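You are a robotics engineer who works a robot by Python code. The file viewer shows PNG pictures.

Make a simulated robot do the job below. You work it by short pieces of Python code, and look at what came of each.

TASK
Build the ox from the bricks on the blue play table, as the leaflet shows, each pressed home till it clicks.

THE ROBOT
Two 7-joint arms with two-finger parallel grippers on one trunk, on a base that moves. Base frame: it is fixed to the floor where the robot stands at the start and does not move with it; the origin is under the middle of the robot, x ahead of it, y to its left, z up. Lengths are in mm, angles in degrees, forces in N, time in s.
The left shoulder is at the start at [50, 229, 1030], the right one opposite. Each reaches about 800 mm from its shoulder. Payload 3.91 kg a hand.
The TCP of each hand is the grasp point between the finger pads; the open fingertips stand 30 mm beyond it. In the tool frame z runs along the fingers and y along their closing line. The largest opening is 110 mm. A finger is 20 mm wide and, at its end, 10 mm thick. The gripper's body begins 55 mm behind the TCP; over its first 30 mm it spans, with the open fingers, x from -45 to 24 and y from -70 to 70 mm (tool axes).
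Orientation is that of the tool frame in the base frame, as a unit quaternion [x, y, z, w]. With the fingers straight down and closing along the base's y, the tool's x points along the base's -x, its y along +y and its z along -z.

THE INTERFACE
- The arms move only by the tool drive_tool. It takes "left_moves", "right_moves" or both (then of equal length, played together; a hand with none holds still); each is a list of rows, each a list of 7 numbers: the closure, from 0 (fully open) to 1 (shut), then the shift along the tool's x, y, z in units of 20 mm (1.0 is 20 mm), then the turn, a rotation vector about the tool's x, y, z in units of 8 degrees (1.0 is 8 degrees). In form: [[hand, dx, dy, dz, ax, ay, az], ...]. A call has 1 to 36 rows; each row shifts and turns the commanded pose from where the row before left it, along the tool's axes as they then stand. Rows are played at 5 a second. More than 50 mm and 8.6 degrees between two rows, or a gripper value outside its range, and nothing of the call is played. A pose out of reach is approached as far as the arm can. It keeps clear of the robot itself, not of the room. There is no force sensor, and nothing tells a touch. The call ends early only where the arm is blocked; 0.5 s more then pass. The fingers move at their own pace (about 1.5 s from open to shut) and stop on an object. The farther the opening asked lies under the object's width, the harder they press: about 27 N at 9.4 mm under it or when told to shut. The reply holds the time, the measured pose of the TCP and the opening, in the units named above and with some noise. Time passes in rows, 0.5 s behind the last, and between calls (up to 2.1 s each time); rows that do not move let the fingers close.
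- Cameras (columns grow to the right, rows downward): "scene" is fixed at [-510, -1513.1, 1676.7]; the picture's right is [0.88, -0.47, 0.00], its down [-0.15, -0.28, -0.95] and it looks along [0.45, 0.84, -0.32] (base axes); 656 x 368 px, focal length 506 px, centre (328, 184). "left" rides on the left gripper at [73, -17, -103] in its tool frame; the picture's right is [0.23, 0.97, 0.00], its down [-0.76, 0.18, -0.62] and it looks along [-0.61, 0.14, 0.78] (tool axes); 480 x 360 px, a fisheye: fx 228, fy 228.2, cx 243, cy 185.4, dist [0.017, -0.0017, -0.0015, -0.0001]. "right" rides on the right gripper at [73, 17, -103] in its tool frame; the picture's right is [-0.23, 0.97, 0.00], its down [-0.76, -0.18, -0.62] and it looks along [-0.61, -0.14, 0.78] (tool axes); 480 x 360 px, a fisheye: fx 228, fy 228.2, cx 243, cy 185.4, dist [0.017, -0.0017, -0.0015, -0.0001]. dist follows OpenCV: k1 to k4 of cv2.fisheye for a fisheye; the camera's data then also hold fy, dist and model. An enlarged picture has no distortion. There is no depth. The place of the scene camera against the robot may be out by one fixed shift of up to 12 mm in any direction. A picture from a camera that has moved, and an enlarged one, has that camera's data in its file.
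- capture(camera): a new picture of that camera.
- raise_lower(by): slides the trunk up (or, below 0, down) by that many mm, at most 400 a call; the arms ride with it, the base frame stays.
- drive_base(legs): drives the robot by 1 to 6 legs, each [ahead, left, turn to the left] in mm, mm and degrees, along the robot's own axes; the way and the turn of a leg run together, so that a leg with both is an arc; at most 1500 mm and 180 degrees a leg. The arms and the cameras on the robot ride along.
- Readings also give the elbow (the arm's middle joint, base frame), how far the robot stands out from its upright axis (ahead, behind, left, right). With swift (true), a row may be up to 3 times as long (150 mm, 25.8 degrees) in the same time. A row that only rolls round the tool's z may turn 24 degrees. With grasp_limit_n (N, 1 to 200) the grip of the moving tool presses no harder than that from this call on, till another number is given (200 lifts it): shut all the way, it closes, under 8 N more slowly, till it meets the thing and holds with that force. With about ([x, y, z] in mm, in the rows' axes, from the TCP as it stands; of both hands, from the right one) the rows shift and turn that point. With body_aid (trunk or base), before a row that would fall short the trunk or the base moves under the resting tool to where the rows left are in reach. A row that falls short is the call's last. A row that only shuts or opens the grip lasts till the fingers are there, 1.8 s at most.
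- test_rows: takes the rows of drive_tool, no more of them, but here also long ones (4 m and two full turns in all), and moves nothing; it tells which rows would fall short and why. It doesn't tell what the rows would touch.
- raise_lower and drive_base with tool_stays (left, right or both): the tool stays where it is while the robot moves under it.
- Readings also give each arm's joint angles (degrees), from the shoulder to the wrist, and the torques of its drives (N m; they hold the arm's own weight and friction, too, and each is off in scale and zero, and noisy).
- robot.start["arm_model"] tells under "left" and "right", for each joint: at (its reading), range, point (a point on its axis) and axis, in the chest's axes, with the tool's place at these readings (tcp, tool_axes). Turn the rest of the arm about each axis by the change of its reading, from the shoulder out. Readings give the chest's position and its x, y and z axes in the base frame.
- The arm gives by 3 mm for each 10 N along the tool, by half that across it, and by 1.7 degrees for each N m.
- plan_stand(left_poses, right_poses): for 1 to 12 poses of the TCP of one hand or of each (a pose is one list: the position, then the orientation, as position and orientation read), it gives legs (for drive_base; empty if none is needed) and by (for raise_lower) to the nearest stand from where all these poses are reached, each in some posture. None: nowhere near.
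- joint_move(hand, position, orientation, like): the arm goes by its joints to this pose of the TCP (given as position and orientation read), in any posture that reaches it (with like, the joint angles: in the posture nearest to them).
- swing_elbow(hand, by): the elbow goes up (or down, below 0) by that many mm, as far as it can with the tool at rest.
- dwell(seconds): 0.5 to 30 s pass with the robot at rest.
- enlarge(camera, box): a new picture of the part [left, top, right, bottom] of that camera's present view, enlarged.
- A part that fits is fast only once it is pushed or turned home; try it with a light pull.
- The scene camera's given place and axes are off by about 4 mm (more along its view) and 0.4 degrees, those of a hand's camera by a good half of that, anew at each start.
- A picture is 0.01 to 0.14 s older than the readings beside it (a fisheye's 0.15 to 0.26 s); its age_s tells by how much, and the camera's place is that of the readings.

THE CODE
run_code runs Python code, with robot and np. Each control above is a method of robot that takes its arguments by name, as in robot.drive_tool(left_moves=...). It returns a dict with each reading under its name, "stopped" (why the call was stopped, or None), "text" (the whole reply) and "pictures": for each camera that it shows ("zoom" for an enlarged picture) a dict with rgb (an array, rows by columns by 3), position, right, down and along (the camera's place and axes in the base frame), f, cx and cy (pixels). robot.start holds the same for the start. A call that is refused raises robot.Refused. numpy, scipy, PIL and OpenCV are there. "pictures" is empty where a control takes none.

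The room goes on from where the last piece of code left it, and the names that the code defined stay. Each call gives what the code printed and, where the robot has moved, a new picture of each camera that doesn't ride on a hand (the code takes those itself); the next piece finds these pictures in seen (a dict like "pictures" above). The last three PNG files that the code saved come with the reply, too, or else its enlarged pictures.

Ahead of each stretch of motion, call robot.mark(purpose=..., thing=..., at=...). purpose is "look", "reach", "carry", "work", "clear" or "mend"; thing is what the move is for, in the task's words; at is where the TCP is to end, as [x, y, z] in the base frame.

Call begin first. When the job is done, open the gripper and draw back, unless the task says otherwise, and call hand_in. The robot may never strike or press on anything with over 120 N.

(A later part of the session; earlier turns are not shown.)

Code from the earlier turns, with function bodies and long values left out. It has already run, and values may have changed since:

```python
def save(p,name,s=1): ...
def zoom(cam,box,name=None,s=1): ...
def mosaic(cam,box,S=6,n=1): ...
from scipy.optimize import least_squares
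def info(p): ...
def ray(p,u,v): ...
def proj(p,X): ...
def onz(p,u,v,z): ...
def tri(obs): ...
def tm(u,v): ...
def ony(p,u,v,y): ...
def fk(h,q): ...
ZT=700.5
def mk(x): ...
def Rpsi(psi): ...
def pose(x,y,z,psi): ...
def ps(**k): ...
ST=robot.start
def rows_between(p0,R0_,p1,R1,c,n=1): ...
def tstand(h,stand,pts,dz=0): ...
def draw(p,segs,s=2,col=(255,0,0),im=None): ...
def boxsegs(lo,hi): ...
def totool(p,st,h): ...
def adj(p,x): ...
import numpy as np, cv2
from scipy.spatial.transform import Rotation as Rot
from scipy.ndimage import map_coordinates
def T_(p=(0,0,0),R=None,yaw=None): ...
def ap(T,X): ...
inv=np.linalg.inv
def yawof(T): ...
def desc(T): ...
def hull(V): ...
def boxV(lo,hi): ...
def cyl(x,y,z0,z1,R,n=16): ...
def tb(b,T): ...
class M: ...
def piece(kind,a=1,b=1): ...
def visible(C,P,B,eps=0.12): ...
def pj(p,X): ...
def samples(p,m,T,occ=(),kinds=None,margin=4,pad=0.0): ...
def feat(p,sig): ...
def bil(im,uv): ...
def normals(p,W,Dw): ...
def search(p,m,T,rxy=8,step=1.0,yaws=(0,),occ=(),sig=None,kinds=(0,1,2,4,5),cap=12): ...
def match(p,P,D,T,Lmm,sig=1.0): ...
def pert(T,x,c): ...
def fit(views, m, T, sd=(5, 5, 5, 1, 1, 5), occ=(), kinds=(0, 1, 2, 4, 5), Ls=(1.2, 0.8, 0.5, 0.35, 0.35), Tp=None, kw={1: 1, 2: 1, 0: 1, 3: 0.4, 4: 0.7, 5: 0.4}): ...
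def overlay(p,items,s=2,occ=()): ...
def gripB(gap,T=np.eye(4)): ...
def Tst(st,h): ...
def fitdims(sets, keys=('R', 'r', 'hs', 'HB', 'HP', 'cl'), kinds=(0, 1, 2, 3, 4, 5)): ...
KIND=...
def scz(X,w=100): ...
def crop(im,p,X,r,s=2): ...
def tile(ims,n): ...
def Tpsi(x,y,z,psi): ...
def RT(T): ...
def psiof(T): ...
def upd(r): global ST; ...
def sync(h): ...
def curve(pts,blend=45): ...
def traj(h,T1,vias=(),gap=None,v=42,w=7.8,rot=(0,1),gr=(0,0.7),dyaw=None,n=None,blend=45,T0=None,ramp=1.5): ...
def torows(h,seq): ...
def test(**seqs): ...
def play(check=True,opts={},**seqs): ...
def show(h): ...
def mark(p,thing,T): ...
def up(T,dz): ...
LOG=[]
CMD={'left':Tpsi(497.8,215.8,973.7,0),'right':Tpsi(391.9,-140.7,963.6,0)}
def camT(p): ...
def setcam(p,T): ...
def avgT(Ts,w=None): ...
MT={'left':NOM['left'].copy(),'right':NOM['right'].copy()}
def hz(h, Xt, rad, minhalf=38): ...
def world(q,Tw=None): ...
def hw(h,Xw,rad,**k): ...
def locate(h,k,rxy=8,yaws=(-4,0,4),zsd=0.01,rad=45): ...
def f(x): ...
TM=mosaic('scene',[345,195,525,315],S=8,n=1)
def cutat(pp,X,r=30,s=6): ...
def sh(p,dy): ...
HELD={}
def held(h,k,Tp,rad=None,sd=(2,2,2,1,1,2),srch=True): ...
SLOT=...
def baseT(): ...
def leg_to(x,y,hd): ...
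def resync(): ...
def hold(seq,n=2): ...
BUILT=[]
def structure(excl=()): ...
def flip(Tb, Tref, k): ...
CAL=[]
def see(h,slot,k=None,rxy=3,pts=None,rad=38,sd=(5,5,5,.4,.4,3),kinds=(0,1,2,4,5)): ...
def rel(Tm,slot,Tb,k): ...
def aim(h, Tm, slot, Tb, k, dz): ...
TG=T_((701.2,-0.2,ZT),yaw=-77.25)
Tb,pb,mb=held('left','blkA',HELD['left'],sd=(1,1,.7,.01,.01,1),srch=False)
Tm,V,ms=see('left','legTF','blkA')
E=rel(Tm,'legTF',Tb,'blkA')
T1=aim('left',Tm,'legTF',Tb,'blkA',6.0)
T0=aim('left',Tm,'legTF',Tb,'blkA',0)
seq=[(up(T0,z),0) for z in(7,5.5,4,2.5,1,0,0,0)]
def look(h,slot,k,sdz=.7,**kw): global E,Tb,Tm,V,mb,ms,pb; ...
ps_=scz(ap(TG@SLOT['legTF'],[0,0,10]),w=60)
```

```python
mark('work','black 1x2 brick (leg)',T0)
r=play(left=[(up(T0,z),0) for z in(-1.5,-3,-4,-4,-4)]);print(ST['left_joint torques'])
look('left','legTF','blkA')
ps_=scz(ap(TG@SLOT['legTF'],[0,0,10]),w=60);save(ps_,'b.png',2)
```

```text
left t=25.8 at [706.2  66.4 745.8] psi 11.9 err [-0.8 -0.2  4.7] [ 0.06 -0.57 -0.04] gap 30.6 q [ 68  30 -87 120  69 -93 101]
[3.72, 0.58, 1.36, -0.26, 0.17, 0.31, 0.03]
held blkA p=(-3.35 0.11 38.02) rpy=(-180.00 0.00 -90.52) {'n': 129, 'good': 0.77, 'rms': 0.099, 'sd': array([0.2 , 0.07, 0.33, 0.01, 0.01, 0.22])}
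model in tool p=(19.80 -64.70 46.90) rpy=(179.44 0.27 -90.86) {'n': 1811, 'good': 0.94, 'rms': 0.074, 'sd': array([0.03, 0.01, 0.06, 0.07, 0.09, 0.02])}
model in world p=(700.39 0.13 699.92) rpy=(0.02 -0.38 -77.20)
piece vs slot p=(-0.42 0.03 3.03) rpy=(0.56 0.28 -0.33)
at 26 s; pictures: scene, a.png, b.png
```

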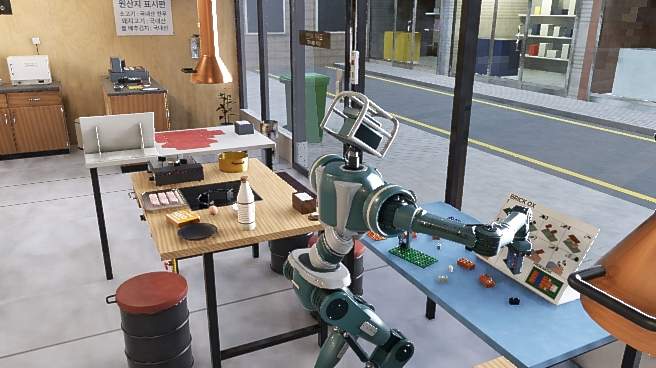

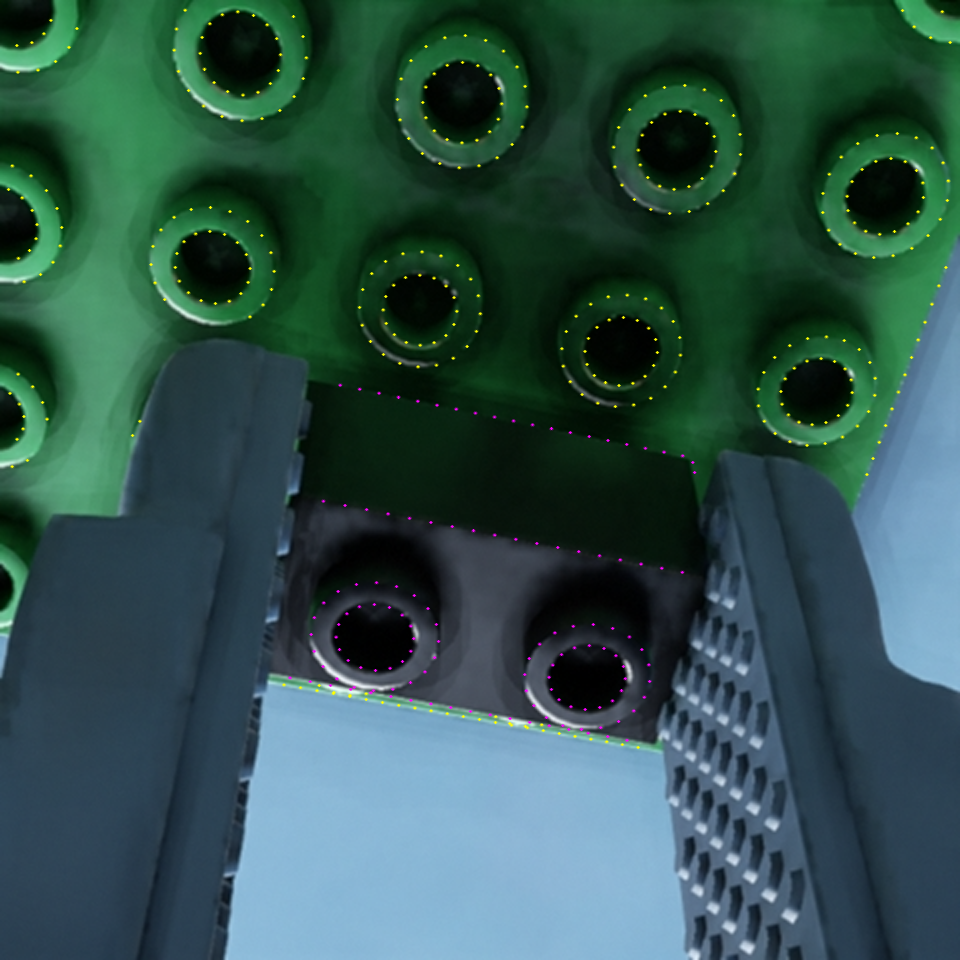

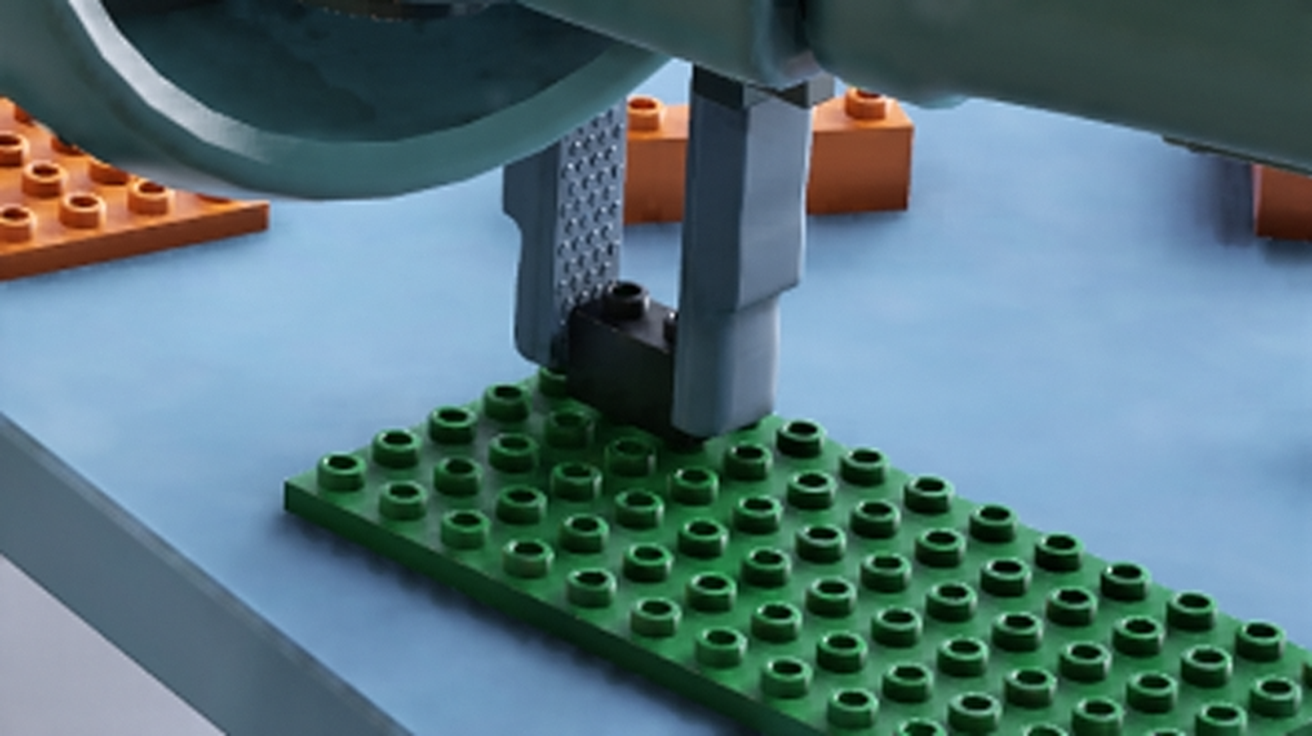

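```python
def inmodel(p,Tm_):
    q=setcam(p,inv(Tm_)@camT(p));q['occ']=[tb(b,inv(Tm_)) for b in p.get('occ',())];return q
def grow(B,d=0.6): return [(np.c_[E_[:,:3],E_[:,3]-d],cc,r+d*2) for E_,cc,r in B]
def scene_model(X,occ_m=(),ms=None,n=1,w=100):
    # scene view registered to the model; occ_m: bodies in the model frame
    ms=ms or structure();p=scz(ap(TG,X),w)
    if n>1: p['rgb']=np.mean([p['rgb']]+[scz(ap(TG,X),w)['rgb'] for _ in range(n-1)],0).astype(np.uint8)
    occ=[tb(b,TG) for b in occ_m]
    T,s=search(p,ms,TG,rxy=4,step=.5,occ=occ);T,q=fit([p],ms,T,sd=(5,5,.01,.01,.01,1),occ=occ,Ls=(1.5,1.2,1,1));print('scene model',desc(T),q)
    return inmodel(p,T)
def joint(h,slot,k,sd=(2,2,2,.01,.01,1)):
    Tbm=inv(Tm)@Tb;g=gripB(ST[h+'_finger_gap'],inv(Tm))
    sv=scene_model(SLOT[slot][:3,3],g+grow(mb.tr(Tbm).B),n=3);sv['occ']=g
    hv=inmodel(pb,Tm);T,q=fit([hv,sv],mb,Tbm,sd=sd,occ=ms.B,Ls=(1.2,1,.6,.5))
    print('joint',desc(inv(SLOT[slot])@flip(T,SLOT[slot],k)),q)
    return T,sv,hv
Tj,sv,hv=joint('left','legTF','blkA')
T2,q=fit([sv],mb,Tj,sd=(.01,2,2,.01,.01,.01),occ=ms.B,Ls=(1.5,1.2,1,1));print('scene only',desc(inv(SLOT['legTF'])@flip(T2,SLOT['legTF'],'blkA')),q)
save(crop(overlay(sv,[(ms,np.eye(4)),(mb,Tj)],s=8),sv,Tj[:3,3]+[0,0,10],400,s=8),'a.png')
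save(crop(cv2.resize((255*(sv['rgb']/255.)**.5).astype(np.uint8),None,fx=8,fy=8,interpolation=cv2.INTER_CUBIC),sv,Tj[:3,3]+[0,0,10],400,s=8),'b.png')
```

```text
scene model p=(700.87 -1.43 700.50) rpy=(-0.00 0.00 -77.29) {'n': 2835, 'good': 0.64, 'rms': 0.357, 'sd': array([0.07, 0.08, 0.01, 0.01, 0.01, 0.07])}
joint p=(-0.42 -0.03 3.14) rpy=(0.56 0.28 -0.30) {'n': 215, 'good': 0.6, 'rms': 0.263, 'sd': array([0.06, 0.18, 0.28, 0.01, 0.01, 0.22])}
scene only p=(-0.42 0.11 4.08) rpy=(0.56 0.28 -0.30) {'n': 83, 'good': 0.59, 'rms': 0.378, 'sd': array([0.01, 0.77, 0.48, 0.01, 0.01, 0.01])}
at 26 s; pictures: a.png, b.png
```

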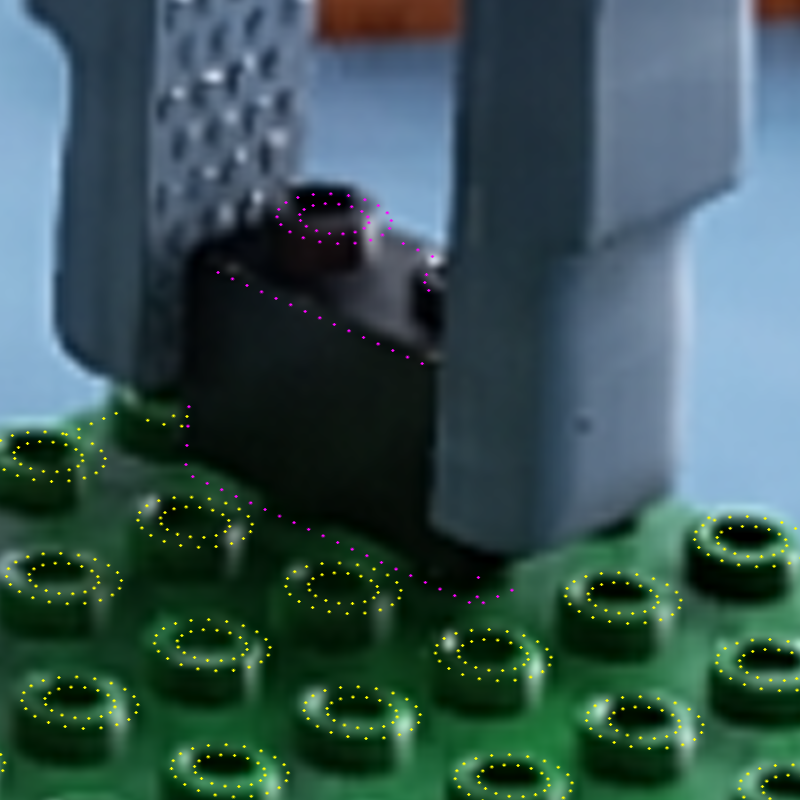

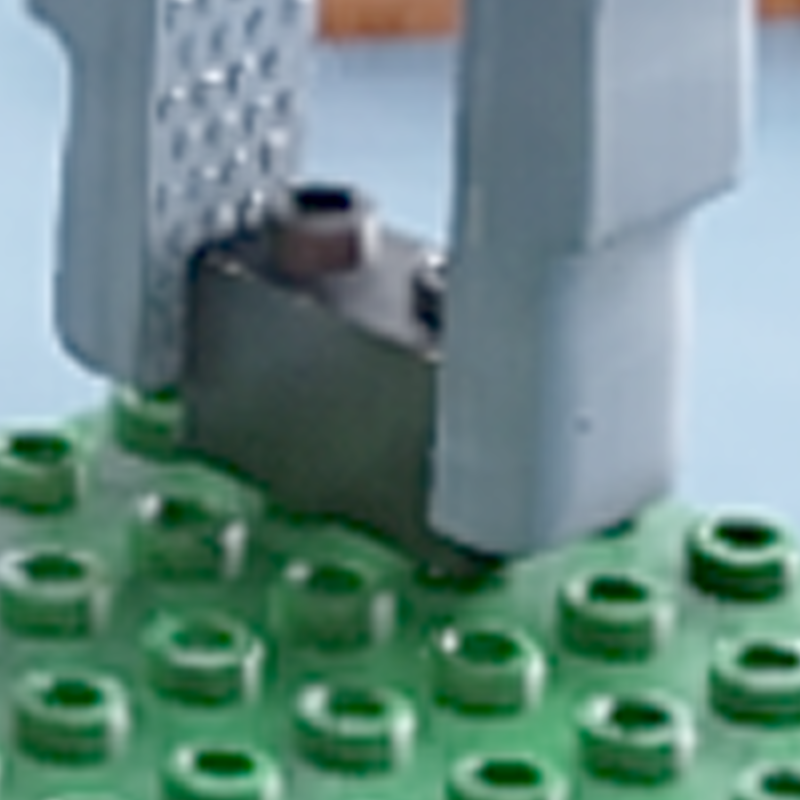

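```python
dx=TG[:3,:3]@np.array([0.35,0,0]);T0b=T0.copy();T0b[:3,3]+=dx
mark('work','black 1x2 brick (leg)',T0b)
r=play(left=[(up(T0b,z),0) for z in(-5.5,-7,-8.5,-9,-9,-9)]);print(ST['left_joint torques'])
look('left','legTF','blkA',sdz=2)
ps_=scz(ap(TG@SLOT['legTF'],[0,0,10]),w=60);save(ps_,'b.png',2)
```

```text
left t=27.1 at [706.2  66.3 745.5] psi 11.8 err [-0.9  0.   9.4] [ 0.06 -0.57 -0.15] gap 30.6 q [ 68  30 -87 120  69 -93 101]
[2.72, 0.19, -0.1, -0.98, -0.7, 0.77, 0.06]
held blkA p=(-3.18 0.16 37.69) rpy=(-180.00 0.00 -90.63) {'n': 129, 'good': 0.74, 'rms': 0.104, 'sd': array([0.24, 0.07, 0.39, 0.01, 0.01, 0.23])}
model in tool p=(19.73 -64.72 46.52) rpy=(179.37 0.31 -90.92) {'n': 1818, 'good': 0.94, 'rms': 0.074, 'sd': array([0.03, 0.01, 0.06, 0.06, 0.08, 0.02])}
model in world p=(700.38 0.10 699.95) rpy=(-0.03 -0.39 -77.22)
piece vs slot p=(-0.46 -0.16 3.05) rpy=(0.63 0.32 -0.28)
at 27 s; pictures: scene, a.png, b.png
```

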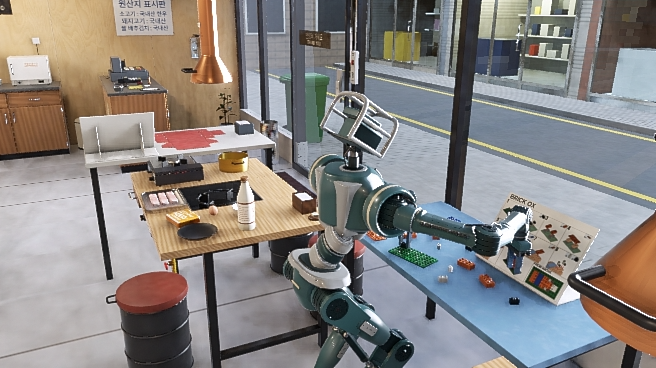

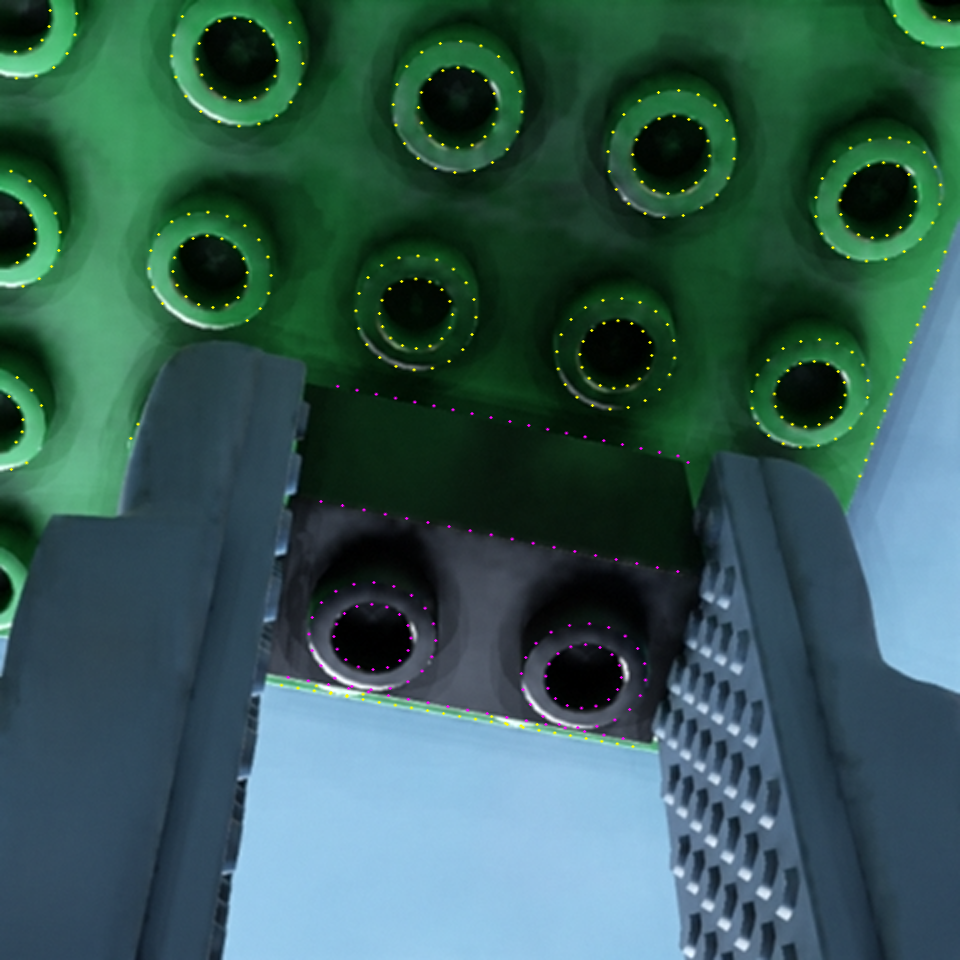

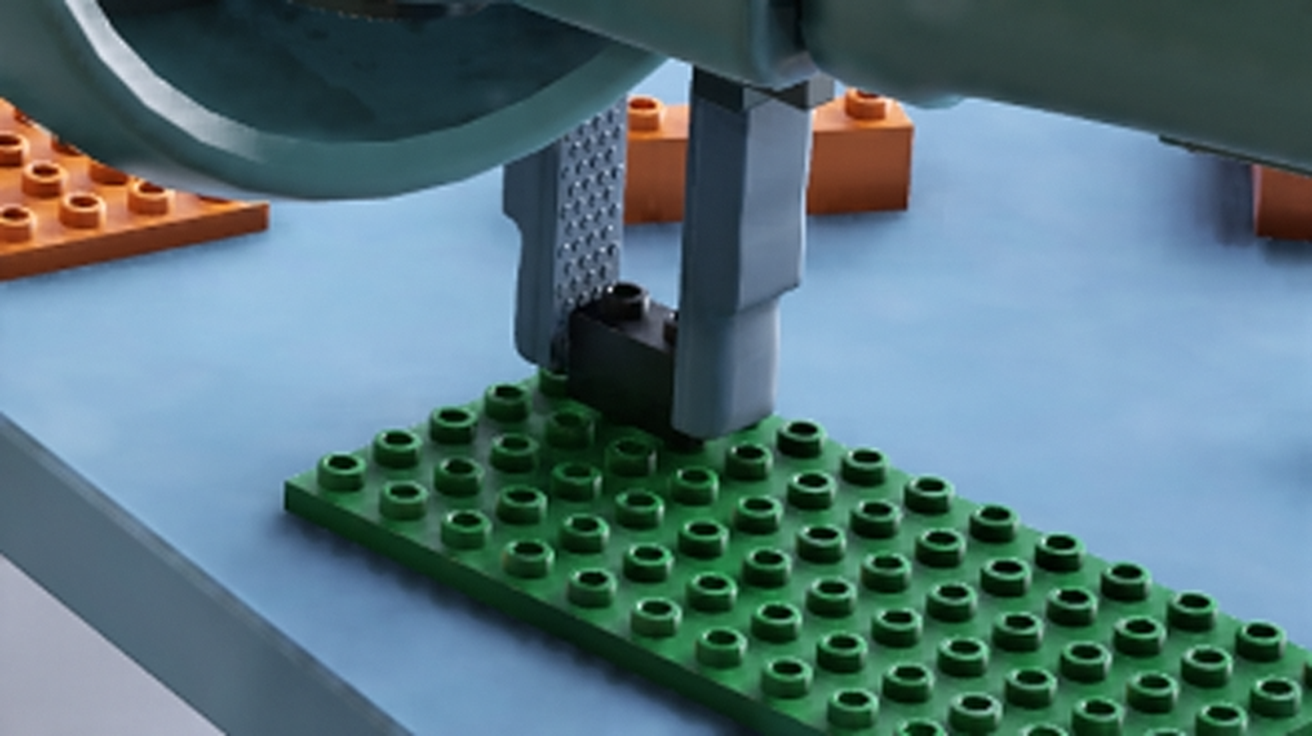

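```python
for L in LOG[-5:]:
    a=np.array(L['chest axes']).T;p,R,_=fk('left',L['left_joint angles'])
    print(L['time'],L['left_joint angles'],L['chest position'],(a@p+L['chest position']).round(1),L['left_position'])
def hzavg(h,Xt,rad,n=4,**k):
    p=hz(h,Xt,rad,**k)
    p['rgb']=np.mean([p['rgb']]+[hz(h,Xt,rad,**k)['rgb'] for _ in range(n-1)],0);return p
pa=hzavg('left',ap(Tb,[0,0,14]),20);print(pa['f'])
for kinds in ((1,2),(1,),(2,),(0,4,5)):
    T3,q=fit([pa],mb,Tb,sd=(5,5,5,.01,.01,5),kinds=kinds);print(kinds,desc(T3),q,desc(inv(Tm@SLOT['legTF'])@T3))
for it in range(2):
    print(fitdims([([pa],('brick',2,1),T3,())],keys=('R','r','cl'),kinds=(0,1,2,4,5)))
print(fitdims([(V,('plate',12,6),Tm,grow(mb.tr(Tb).B))],keys=('R','r','hs','cl')))
save((255*(pa['rgb']/255.)**.45).astype(np.uint8),'a.png',2)
```

```text
21.4 [75.3, 33.8, -79.7, 119.6, 80.3, -97.8, 102.2] [372.9, 1.2, 1033.2] [734.3  91.7 815.4] [735.1, 89.9, 815.1]
23.0 [68.7, 29.7, -86.3, 120.0, 70.5, -93.3, 101.7] [372.6, 1.0, 1033.2] [706.5  66.6 752.7] [706.5, 65.5, 752.8]
24.7 [68.2, 30.0, -86.7, 119.9, 69.6, -92.8, 101.0] [372.4, 1.0, 1033.3] [706.8  68.1 748. ] [706.4, 66.4, 745.9]
25.8 [68.0, 30.1, -86.8, 120.2, 69.1, -92.6, 101.1] [372.4, 0.3, 1032.9] [706.2  67.2 746.8] [706.2, 66.4, 745.8]
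27.1 [68.0, 30.1, -86.8, 120.1, 69.0, -92.7, 101.0] [370.1, 0.2, 1032.3] [704.9  67.5 746.3] [706.2, 66.3, 745.5]
1387.5
(1, 2) p=(-2.13 -0.07 36.21) rpy=(-180.00 0.00 -90.48) {'n': 72, 'good': 0.75, 'rms': 0.094, 'sd': array([0.34, 0.08, 0.53, 0.01, 0.01, 0.35])} p=(-0.24 -1.23 4.52) rpy=(0.63 0.32 -0.43)
(1,) p=(-3.06 0.11 37.62) rpy=(-180.00 0.00 -90.76) {'n': 40, 'good': 0.85, 'rms': 0.077, 'sd': array([0.47, 0.12, 0.72, 0.01, 0.01, 0.44])} p=(-0.41 -0.28 3.11) rpy=(0.63 0.32 -0.16)
(2,) p=(-1.80 -0.19 35.52) rpy=(-180.00 0.00 -90.51) {'n': 32, 'good': 0.75, 'rms': 0.123, 'sd': array([0.48, 0.13, 0.76, 0.01, 0.01, 0.54])} p=(-0.11 -1.57 5.20) rpy=(0.63 0.32 -0.41)
(0, 4, 5) p=(-3.75 -0.02 38.68) rpy=(-180.00 0.00 -90.69) {'n': 57, 'good': 0.91, 'rms': 0.075, 'sd': array([0.33, 0.26, 0.56, 0.01, 0.01, 0.3 ])} p=(-0.28 0.42 2.07) rpy=(0.63 0.32 -0.22)
{'R': (np.float64(4.62), np.float64(0.03)), 'r': (np.float64(2.96), np.float64(0.04)), 'cl': (np.float64(0.2), np.float64(1.41))}
{'R': (np.float64(4.62), np.float64(0.03)), 'r': (np.float64(2.96), np.float64(0.04)), 'cl': (np.float64(0.2), np.float64(1.41))}
{'R': (np.float64(4.64), np.float64(0.01)), 'r': (np.float64(2.88), np.float64(0.01)), 'hs': (np.float64(4.49), np.float64(0.05)), 'cl': (np.float64(0.22), np.float64(0.03))}
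at 27 s; pictures: a.png
```

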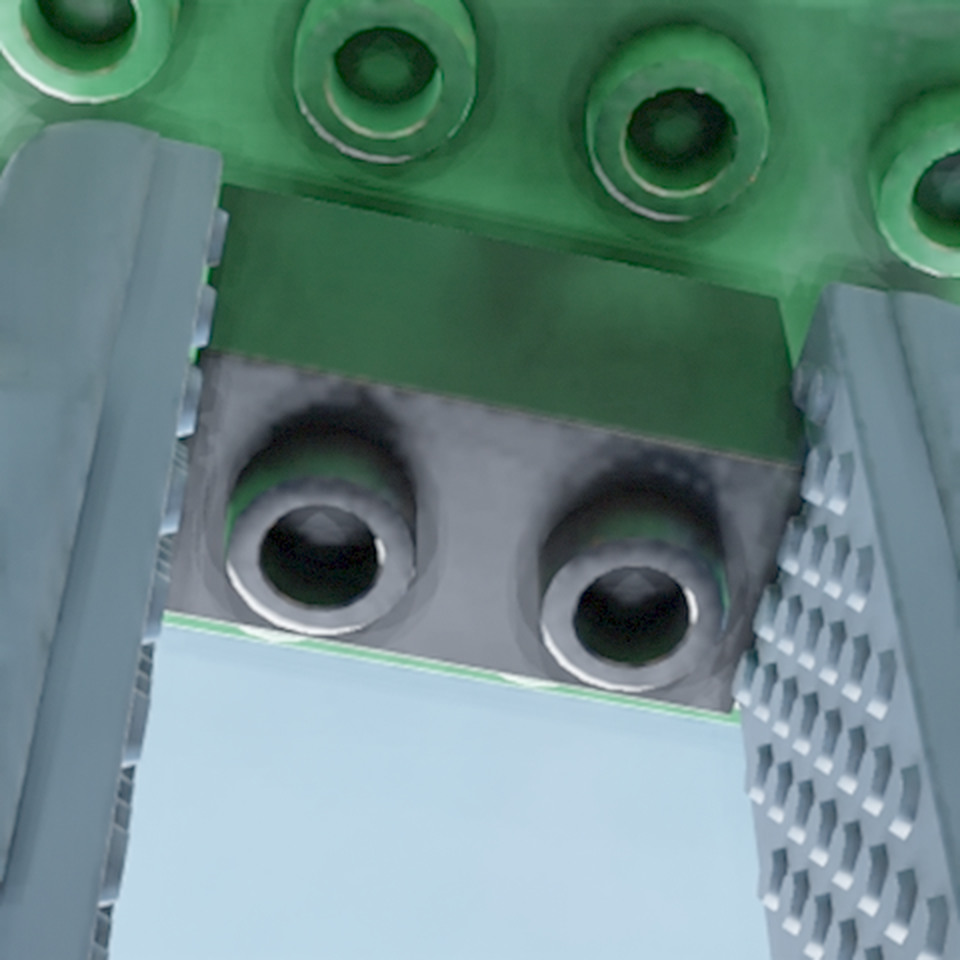

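```python
def rect(p,T,c,half=6,res=0.05):
    g=np.arange(-half,half+1e-6,res);X,Y=np.meshgrid(g,g)
    W=ap(T,np.stack([X+c[0],Y+c[1],np.full_like(X,c[2])],-1).reshape(-1,3))
    uv=pj(p,W).reshape(len(g),len(g),2).astype(np.float32)-0.5
    return cv2.remap(np.sqrt(p['rgb'].astype(np.float32)/255+.005),uv[...,0],uv[...,1],cv2.INTER_CUBIC),np.hypot(X,Y)
def shift(p,T,c1,c2,r0=2.2,r1=5.1):
    A,R=rect(p,T,c1);B,_=rect(p,T,c2);A=cv2.GaussianBlur(A.mean(2),(0,0),2);B=cv2.GaussianBlur(B.mean(2),(0,0),2)
    A=A-cv2.GaussianBlur(A,(0,0),12);B=B-cv2.GaussianBlur(B,(0,0),12)
    m=((R>r0)&(R<r1));yy,xx=np.nonzero(m);a=A[m]
    f=lambda x:x[2]*map_coordinates(B,[yy+x[1],xx+x[0]],order=1)+x[3]-a
    s=least_squares(f,[.1,.1,1,0],loss='soft_l1',f_scale=.02,diff_step=None);return s.x[:2]*0.05
s1=shift(pa,Tb,(-8,0,23.6),(8,0,23.6));D=np.linalg.norm(ap(Tb,[0,0,23.6])-pa['position'])
print('brick',s1,'depth change along ray',-s1[0]/16*D,desc(Tb))
for a,b in (((-72,8),(-56,8)),((-72,-8),(-56,-8)),((-56,8),(-40,8)),((-88,8),(-72,8))):
    print(shift(V[0],Tm,(*a,10.8),(*b,10.8)))
A,_=rect(pa,Tb,(0,0,23.6),half=17);save(np.clip(A*255*1.4,0,255).astype(np.uint8),'a.png',1.3)
```

```text
brick [ 0.04 -0.02] depth change along ray -0.39335720463812873 p=(-3.18 0.16 37.69) rpy=(-180.00 0.00 -90.63)
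[ 0.01 -0.03]
[0.03 0.  ]
[-0.03  0.  ]
[ 0.   -0.05]
at 27 s; pictures: a.png
```

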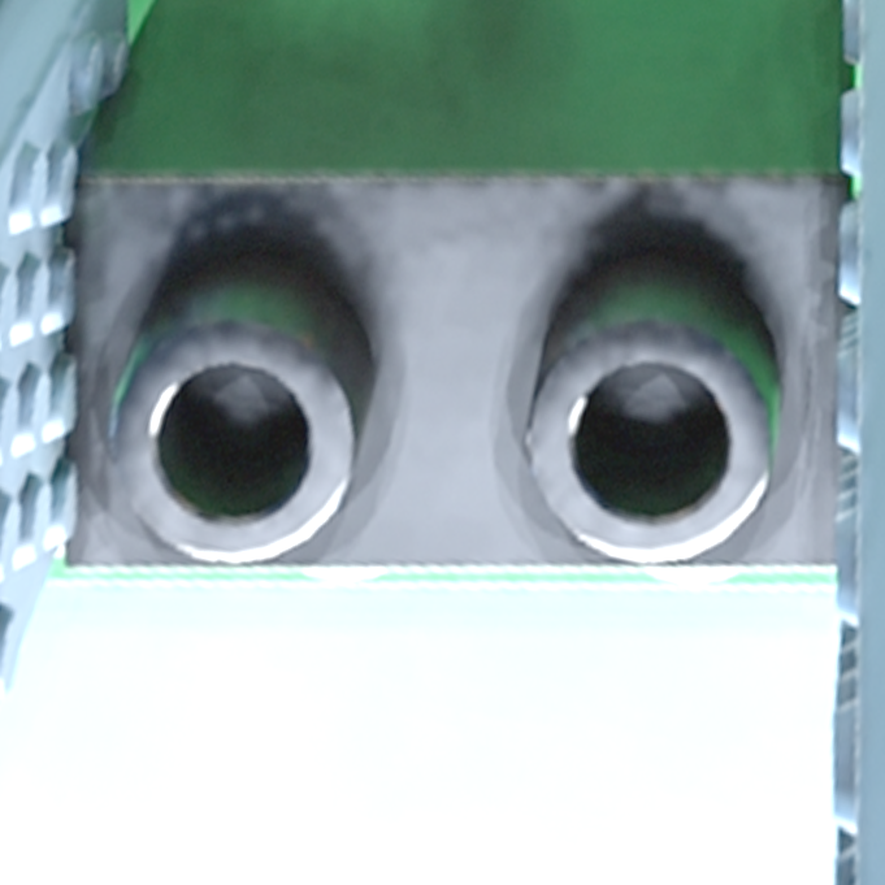

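```python
HELD['left']=T_((-2.75,0.05,37.1),Rot.from_euler('xyz',[180,0,-90.6],degrees=True))
T0c=T0.copy();T0c[:3,3]+=TG[:3,:3]@np.array([0.45,0.6,0]);T0c=T0c@T_(yaw=-0.25)
mark('work','black 1x2 brick (leg)',T0c)
r=play(left=[(up(T0b,-4),0),(up(T0b,1),0),(up(T0b,4),0),(up(T0c,4.5),0),(up(T0c,4.5),0),(up(T0c,4.5),0)]);print(ST['left_joint torques'])
look('left','legTF','blkA',sdz=.15)
```

```text
left t=28.4 at [705.4  66.  749.6] psi 12.1 err [-2.3 -0.3 -0. ] [ 0.23  0.02 -0.16] gap 30.6 q [ 68  30 -86 120  70 -93 101]
[7.25, 0.6, 5.78, 1.06, 0.03, 0.01, -0.07]
held blkA p=(-2.84 0.06 37.13) rpy=(-180.00 0.00 -90.54) {'n': 128, 'good': 0.67, 'rms': 0.101, 'sd': array([0.09, 0.05, 0.14, 0.01, 0.01, 0.23])}
model in tool p=(19.28 -64.67 50.16) rpy=(179.82 0.51 -90.97) {'n': 1788, 'good': 0.95, 'rms': 0.07, 'sd': array([0.03, 0.01, 0.06, 0.07, 0.09, 0.02])}
model in world p=(699.78 -0.94 699.61) rpy=(-0.08 -0.31 -77.05)
piece vs slot p=(-0.23 -0.83 7.28) rpy=(0.18 0.51 -0.43)
at 28 s; pictures: scene, a.png
```

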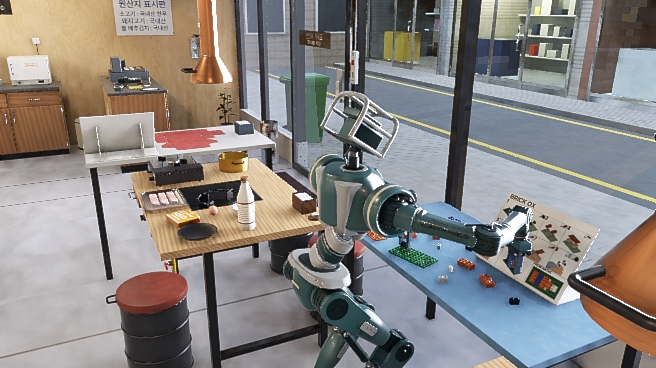

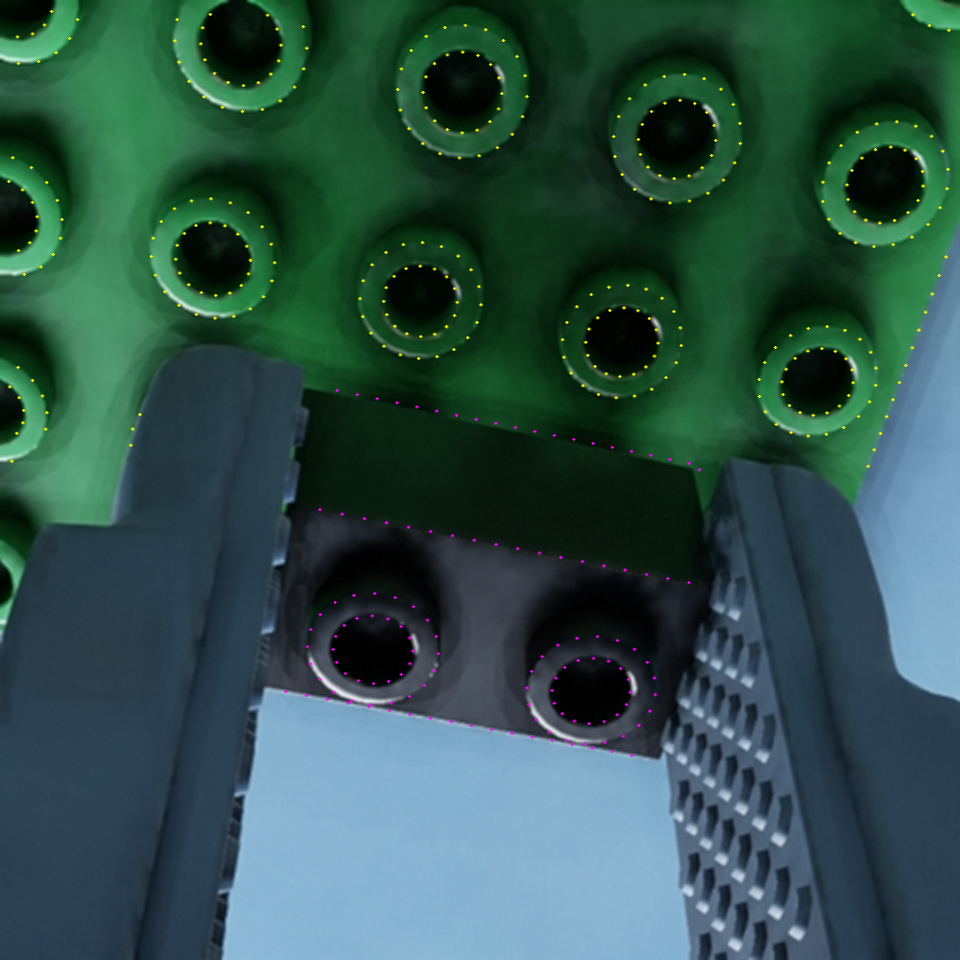

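```python
def table(n=8):
    for c in CAL[-n:]:
        Tv=inv(MT[c['h']]@c['Tcm']);a=inv(TG)@c['cmd'];b=inv(TG)@c['Tr'];f=lambda T:ap(T,[0,0,37])
        print(c['h'],c['t'],'cmd',f(a),'seen-cmd',f(Tv)-f(a),'read-cmd',f(b)-f(a),'yaw',round(yawof(Tv)-yawof(a),2),round(yawof(b)-yawof(a),2))
table()
for L in LOG[-6:]: print(L['time'],L['left_joint angles'],L['chest position'],L['robot x, y, heading'],L['trunk travel left (down, up)'],L['right_position'])
```

```text
left 21.4 cmd [-80.4   52.95  77.6 ] seen-cmd [-0.5   0.19 -0.07] read-cmd [-0.07  0.08  0.  ] yaw -0.03 0.0
left 23.0 cmd [-63.04  20.85  15.58] seen-cmd [ 0.06  0.22 -0.31] read-cmd [-0.09 -1.15 -0.28] yaw 0.18 0.28
left 24.7 cmd [-63.88  20.44   7.61] seen-cmd [-0.49  0.21  2.91] read-cmd [ 0.01 -0.59  0.79] yaw -0.06 0.07
left 25.8 cmd [-63.88  20.44   3.61] seen-cmd [-0.47  0.22  6.8 ] read-cmd [ 0.07 -0.5   4.69] yaw -0.08 -0.04
left 27.1 cmd [-63.53  20.44  -1.39] seen-cmd [-0.81  0.21 11.49] read-cmd [-0.18 -0.52  9.39] yaw -0.14 -0.15
left 28.4 cmd [-63.43  21.04  12.11] seen-cmd [-0.78 -0.71  1.69] read-cmd [-0.36 -2.31 -0.01] yaw -0.44 -0.16
21.4 [75.3, 33.8, -79.7, 119.6, 80.3, -97.8, 102.2] [372.9, 1.2, 1033.2] [372.3, 1.0, -0.1] [-253.0, 250.0] [874.1, -369.9, 800.7]
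23.0 [68.7, 29.7, -86.3, 120.0, 70.5, -93.3, 101.7] [372.6, 1.0, 1033.2] [371.8, 0.8, -0.1] [-253.0, 250.0] [873.9, -369.9, 800.5]
24.7 [68.2, 30.0, -86.7, 119.9, 69.6, -92.8, 101.0] [372.4, 1.0, 1033.3] [371.8, 0.8, -0.1] [-253.0, 250.0] [873.7, -369.9, 800.5]
25.8 [68.0, 30.1, -86.8, 120.2, 69.1, -92.6, 101.1] [372.4, 0.3, 1032.9] [371.8, 0.8, -0.1] [-253.0, 250.0] [873.6, -369.3, 800.1]
27.1 [68.0, 30.1, -86.8, 120.1, 69.0, -92.7, 101.0] [370.1, 0.2, 1032.3] [371.8, 0.8, -0.1] [-253.0, 250.0] [873.2, -369.2, 800.6]
28.4 [68.3, 29.8, -86.3, 120.2, 70.1, -93.3, 101.2] [371.7, -0.3, 1032.5] [371.8, 0.8, -0.1] [-253.0, 250.0] [874.1, -369.3, 800.4]
at 28 s; pictures: none, as the robot has not moved
```

```python
TM2=mosaic('scene',[345,195,525,315],S=8,n=1)
def pc(A,B,box):
    l,t,r,b=box;a=A[t:b,l:r].astype(np.float32).mean(2);c=B[t:b,l:r].astype(np.float32).mean(2)
    W=np.eye(2,3,dtype=np.float32);_,W=cv2.findTransformECC(a,c,W,cv2.MOTION_TRANSLATION,(3,100,1e-6),None,3);return W[:,2]/8
print('plate head',pc(TM,TM2,(560,490,760,600)),'plate tail',pc(TM,TM2,(335,425,420,490)),'wslope',pc(TM,TM2,(730,630,840,715)),'orB',pc(TM,TM2,(890,490,1050,610)))
ps_=scz(ap(TG@SLOT['legTF'],[0,0,10]),w=60);save(ps_,'b.png',2)
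```

```text
plate head [0.06 0.07] plate tail [0.03 0.11] wslope [-0.    0.01] orB [ 0.01 -0.01]
at 28 s; pictures: b.png
```

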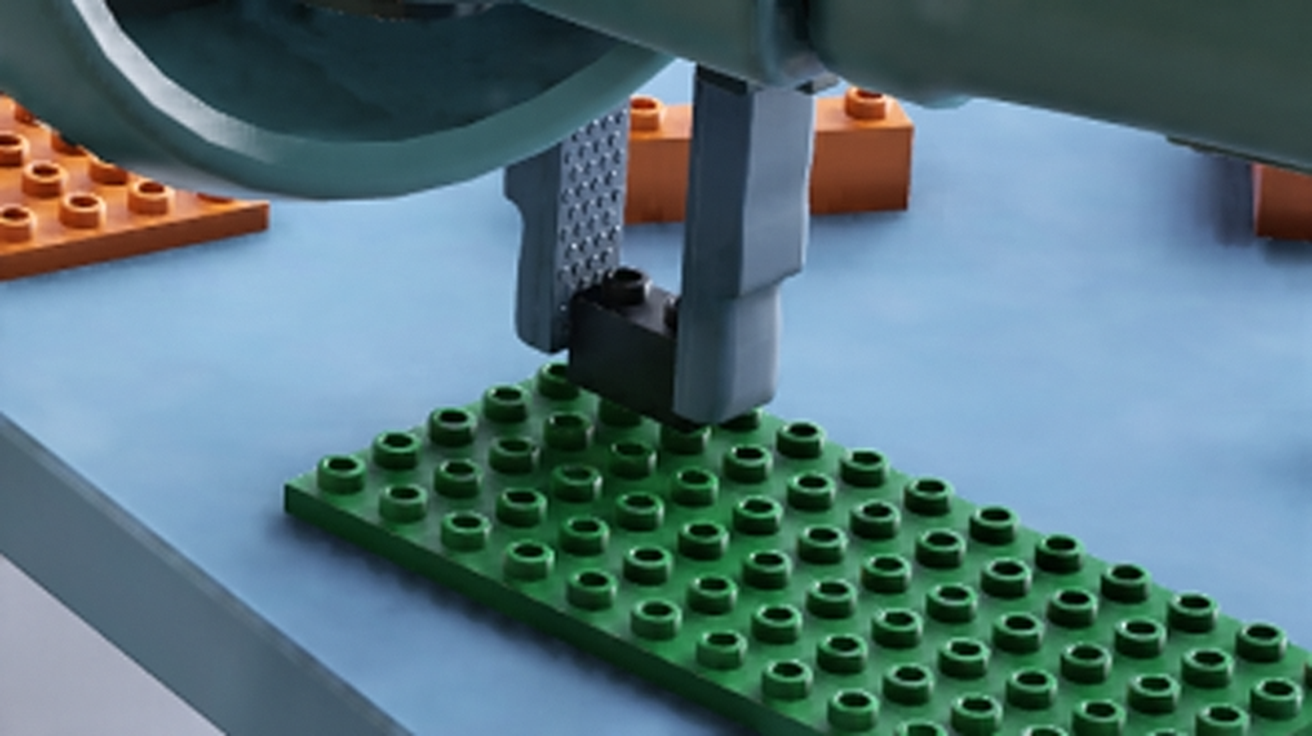

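```python
r=upd(robot.dwell(seconds=1.0));show('left')
look('left','legTF','blkA',sdz=.15);table(2)
```

```text
left t=29.4 at [705.4  66.  749.4] psi 12.1 err [-2.3 -0.3 -0.2] [ 0.23  0.02 -0.16] gap 30.6 q [ 68  30 -86 120  70 -93 101]
held blkA p=(-2.84 0.07 37.12) rpy=(-180.00 -0.00 -90.53) {'n': 128, 'good': 0.66, 'rms': 0.1, 'sd': array([0.09, 0.05, 0.14, 0.01, 0.01, 0.23])}
model in tool p=(19.35 -64.74 49.92) rpy=(179.81 0.51 -90.95) {'n': 1781, 'good': 0.95, 'rms': 0.07, 'sd': array([0.03, 0.01, 0.06, 0.07, 0.09, 0.02])}
model in world p=(699.77 -0.97 699.59) rpy=(-0.09 -0.31 -77.06)
piece vs slot p=(-0.32 -0.78 7.05) rpy=(0.18 0.51 -0.42)
left 28.4 cmd [-63.43  21.04  12.11] seen-cmd [-0.78 -0.71  1.69] read-cmd [-0.36 -2.31 -0.01] yaw -0.44 -0.16
left 29.4 cmd [-63.43  21.04  12.11] seen-cmd [-0.86 -0.66  1.45] read-cmd [-0.36 -2.31 -0.21] yaw -0.43 -0.16
at 29 s; pictures: scene, a.png
```

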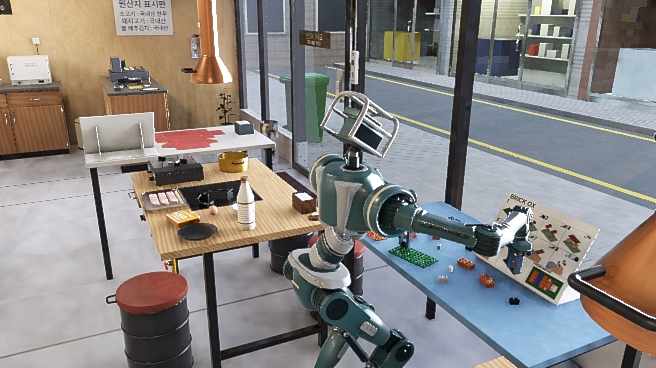

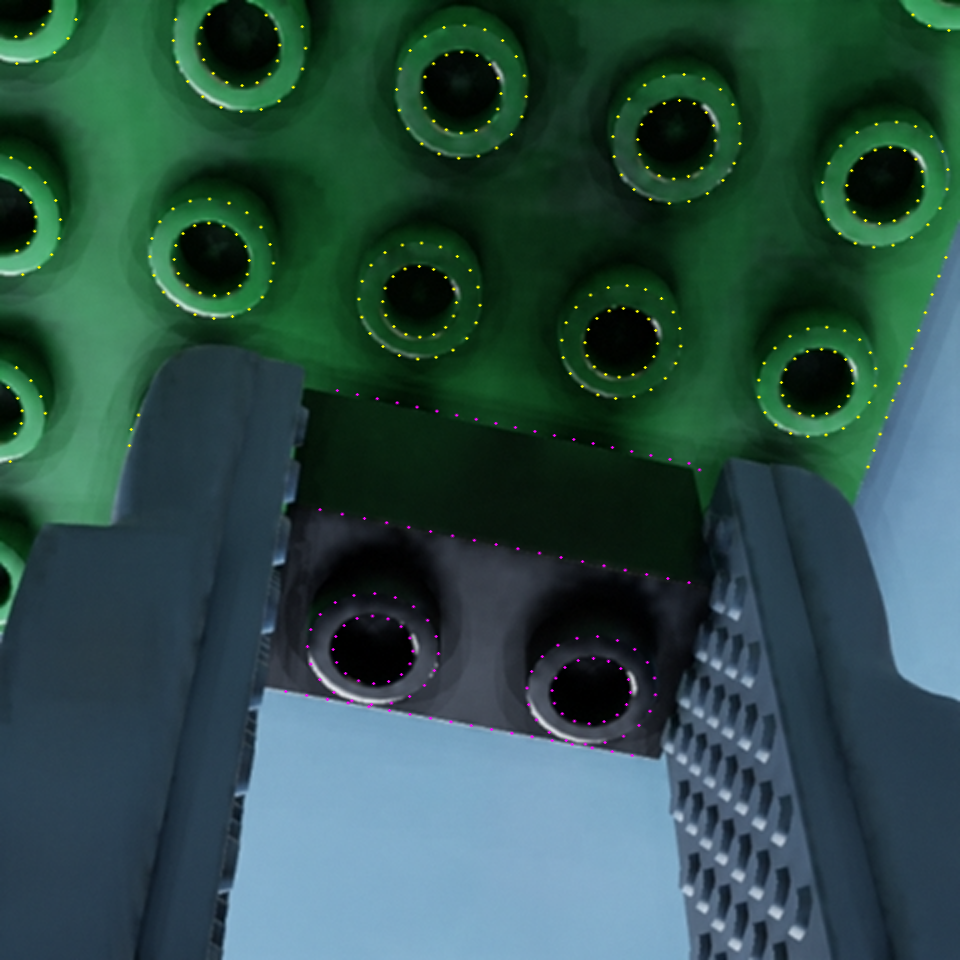

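```python
T1=aim('left',Tm,'legTF',Tb,'blkA',5.2)
mark('work','black 1x2 brick (leg)',T1)
r=play(left=[(T1,0)]*3,check=False)
look('left','legTF','blkA',sdz=.15);table(2)
```

```text
left t=30.1 at [707.   66.7 748.1] psi 12.5 err [-1.6  0.6  0.3] [ 0.23  0.03 -0.13] gap 30.6 q [ 68  30 -86 120  70 -93 101]
held blkA p=(-2.84 0.08 37.13) rpy=(-180.00 -0.00 -90.61) {'n': 128, 'good': 0.66, 'rms': 0.097, 'sd': array([0.09, 0.05, 0.14, 0.01, 0.01, 0.23])}
model in tool p=(21.29 -64.57 48.01) rpy=(179.95 0.49 -90.45) {'n': 1819, 'good': 0.94, 'rms': 0.071, 'sd': array([0.03, 0.01, 0.06, 0.07, 0.09, 0.02])}
model in world p=(699.70 -0.67 699.98) rpy=(0.00 -0.31 -77.05)
piece vs slot p=(-0.37 0.63 5.06) rpy=(0.05 0.49 0.16)
left 29.4 cmd [-63.43  21.04  12.11] seen-cmd [-0.86 -0.66  1.45] read-cmd [-0.36 -2.31 -0.21] yaw -0.43 -0.16
left 30.1 cmd [-63.08  21.81  10.26] seen-cmd [-1.22 -0.03  1.32] read-cmd [-1.03 -1.37  0.34] yaw -0.34 -0.13
at 30 s; pictures: scene, a.png
```

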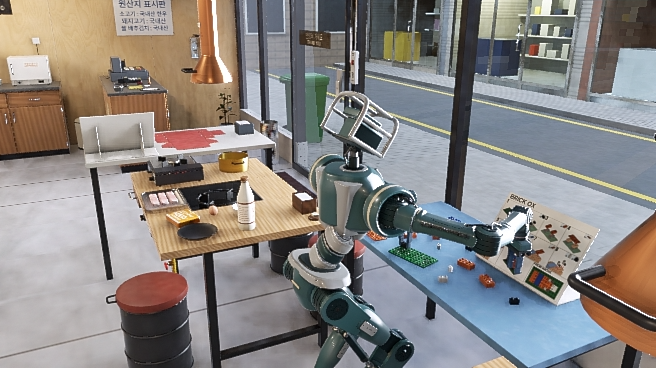

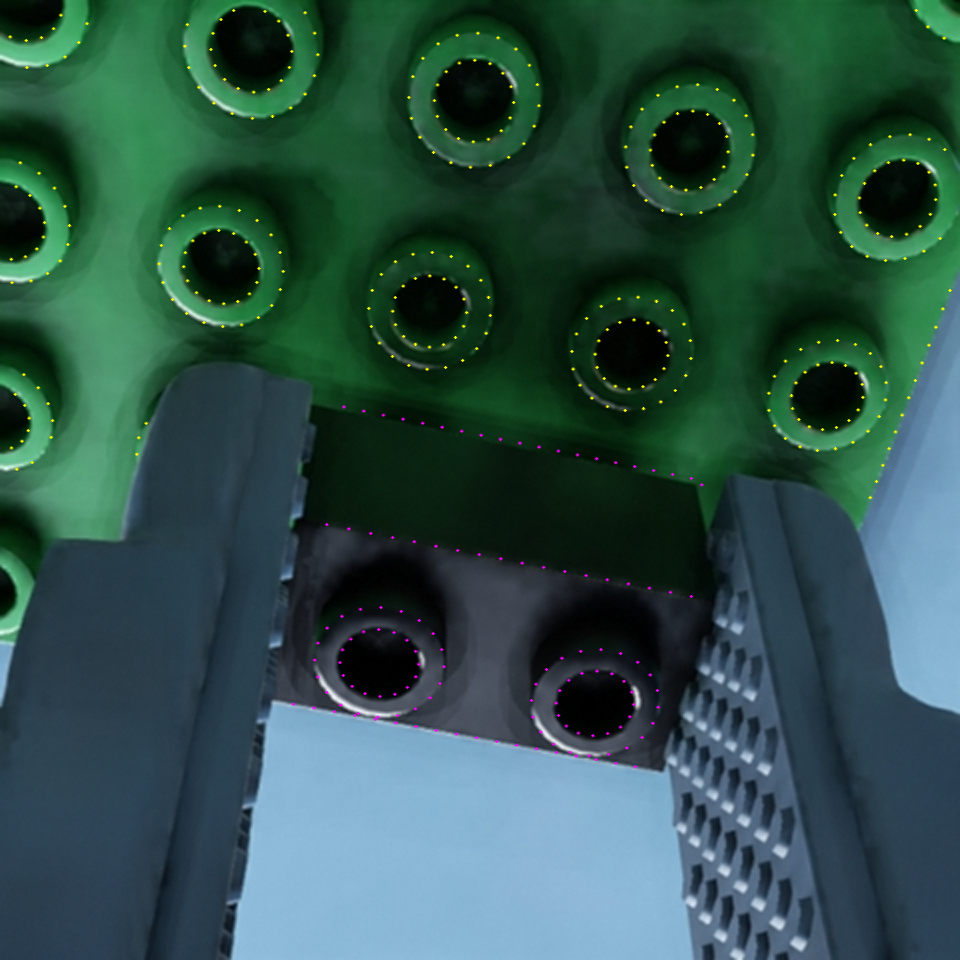

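```python
def jac(h,q,off=37):
    f=lambda q:(lambda p,R,_:p+R[:,2]*off)(*fk(h,q));q=np.array(q,float)
    return np.stack([(f(q+np.eye(7)[i]*.01)-f(q))/np.radians(.01)/1000 for i in range(7)],1)
def force(h,L,L0):
    J=jac(h,L[h+'_joint angles']);d=np.array(L[h+'_joint torques'])-np.array(L0[h+'_joint torques'])
    F=np.linalg.lstsq(-J.T,d,rcond=None)[0];return F,d+J.T@F
ref={'left_joint torques':np.mean([L['left_joint torques'] for L in LOG if L['time'] in(23.0,28.4,29.4,30.1)],0)}
for L in LOG[-7:]: print(L['time'],L['left_joint torques'],*force('left',L,ref))
print(jac('left',ST['left_joint angles'])*1000*np.pi/180)
```

```text
23.0 [6.97, 0.46, 5.61, 1.08, 0.13, -0.02, 0.03] [0.03 0.12 0.33] [-0.02 -0.    0.04 -0.05  0.07 -0.01  0.06]
24.7 [6.46, -0.3, 4.23, 0.67, -0.03, 0.19, 0.02] [-0.41  1.87  4.51] [ 0.52 -0.4  -0.6  -0.08  0.   -0.2   0.05]
25.8 [3.72, 0.58, 1.36, -0.26, 0.17, 0.31, 0.03] [-0.03  1.28 14.08] [ 0.62 -0.27 -0.69 -0.04  0.1   0.06  0.06]
27.1 [2.72, 0.19, -0.1, -0.98, -0.7, 0.77, 0.06] [-1.98  3.62 20.77] [ 0.9  -0.45 -1.14  0.23 -0.36 -0.03  0.09]
28.4 [7.25, 0.6, 5.78, 1.06, 0.03, 0.01, -0.07] [-0.33 -0.07 -0.2 ] [-0.    0.04  0.02 -0.01  0.06  0.07 -0.04]
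29.4 [6.93, 0.24, 5.74, 1.29, 0.06, -0.07, -0.04] [ 0.36  0.39 -0.1 ] [-0.08 -0.04  0.07 -0.   -0.07 -0.12 -0.01]
30.1 [7.21, 0.66, 5.48, 1.16, -0.03, -0.08, -0.04] [-0.06 -0.43 -0.04] [ 0.09 -0.   -0.12  0.07 -0.06  0.06 -0.01]
[[ 5.6   2.62  3.71 -4.68 -3.95  0.09  0.  ]
 [ 0.    6.7  -2.9  -1.72 -0.09 -3.96  0.  ]
 [ 4.97 -1.05  4.75  1.81 -0.01 -0.01  0.  ]]
at 30 s; pictures: none, as the robot has not moved
```

```python
T0=aim('left',Tm,'legTF',Tb,'blkA',0);REF=dict(LOG[-1])
mark('work','black 1x2 brick (leg)',T0)
r=play(left=[(up(T0,z),0) for z in(4.6,4,3,1.5,0,-1.5,-3,-3,-3)],check=False);print(force('left',ST,ref)[0])
look('left','legTF','blkA',sdz=.15);table(2)
```

```text
left t=32.0 at [707.5  66.5 743.5] psi 12.5 err [-0.5  0.9  3.8] [ 0.15 -0.33  0.03] gap 30.6 q [ 68  30 -87 119  69 -93 101]
[0.97 1.04 5.56]
held blkA p=(-2.80 0.07 37.10) rpy=(180.00 0.00 -90.52) {'n': 128, 'good': 0.69, 'rms': 0.095, 'sd': array([0.09, 0.05, 0.14, 0.01, 0.01, 0.23])}
model in tool p=(21.33 -64.34 42.72) rpy=(179.56 0.37 -90.02) {'n': 1856, 'good': 0.94, 'rms': 0.073, 'sd': array([0.03, 0.01, 0.06, 0.06, 0.07, 0.02])}
model in world p=(701.07 -0.39 700.24) rpy=(-0.04 -0.29 -77.43)
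piece vs slot p=(-0.36 0.11 -0.18) rpy=(0.44 0.37 0.50)
left 30.1 cmd [-63.08  21.81  10.26] seen-cmd [-1.22 -0.03  1.32] read-cmd [-1.03 -1.37  0.34] yaw -0.34 -0.13
left 32.0 cmd [-62.68  21.18   2.2 ] seen-cmd [-1.61  0.13  4.09] read-cmd [-1.04 -0.09  3.8 ] yaw 0.24 0.03
at 32 s; pictures: scene, a.png
```

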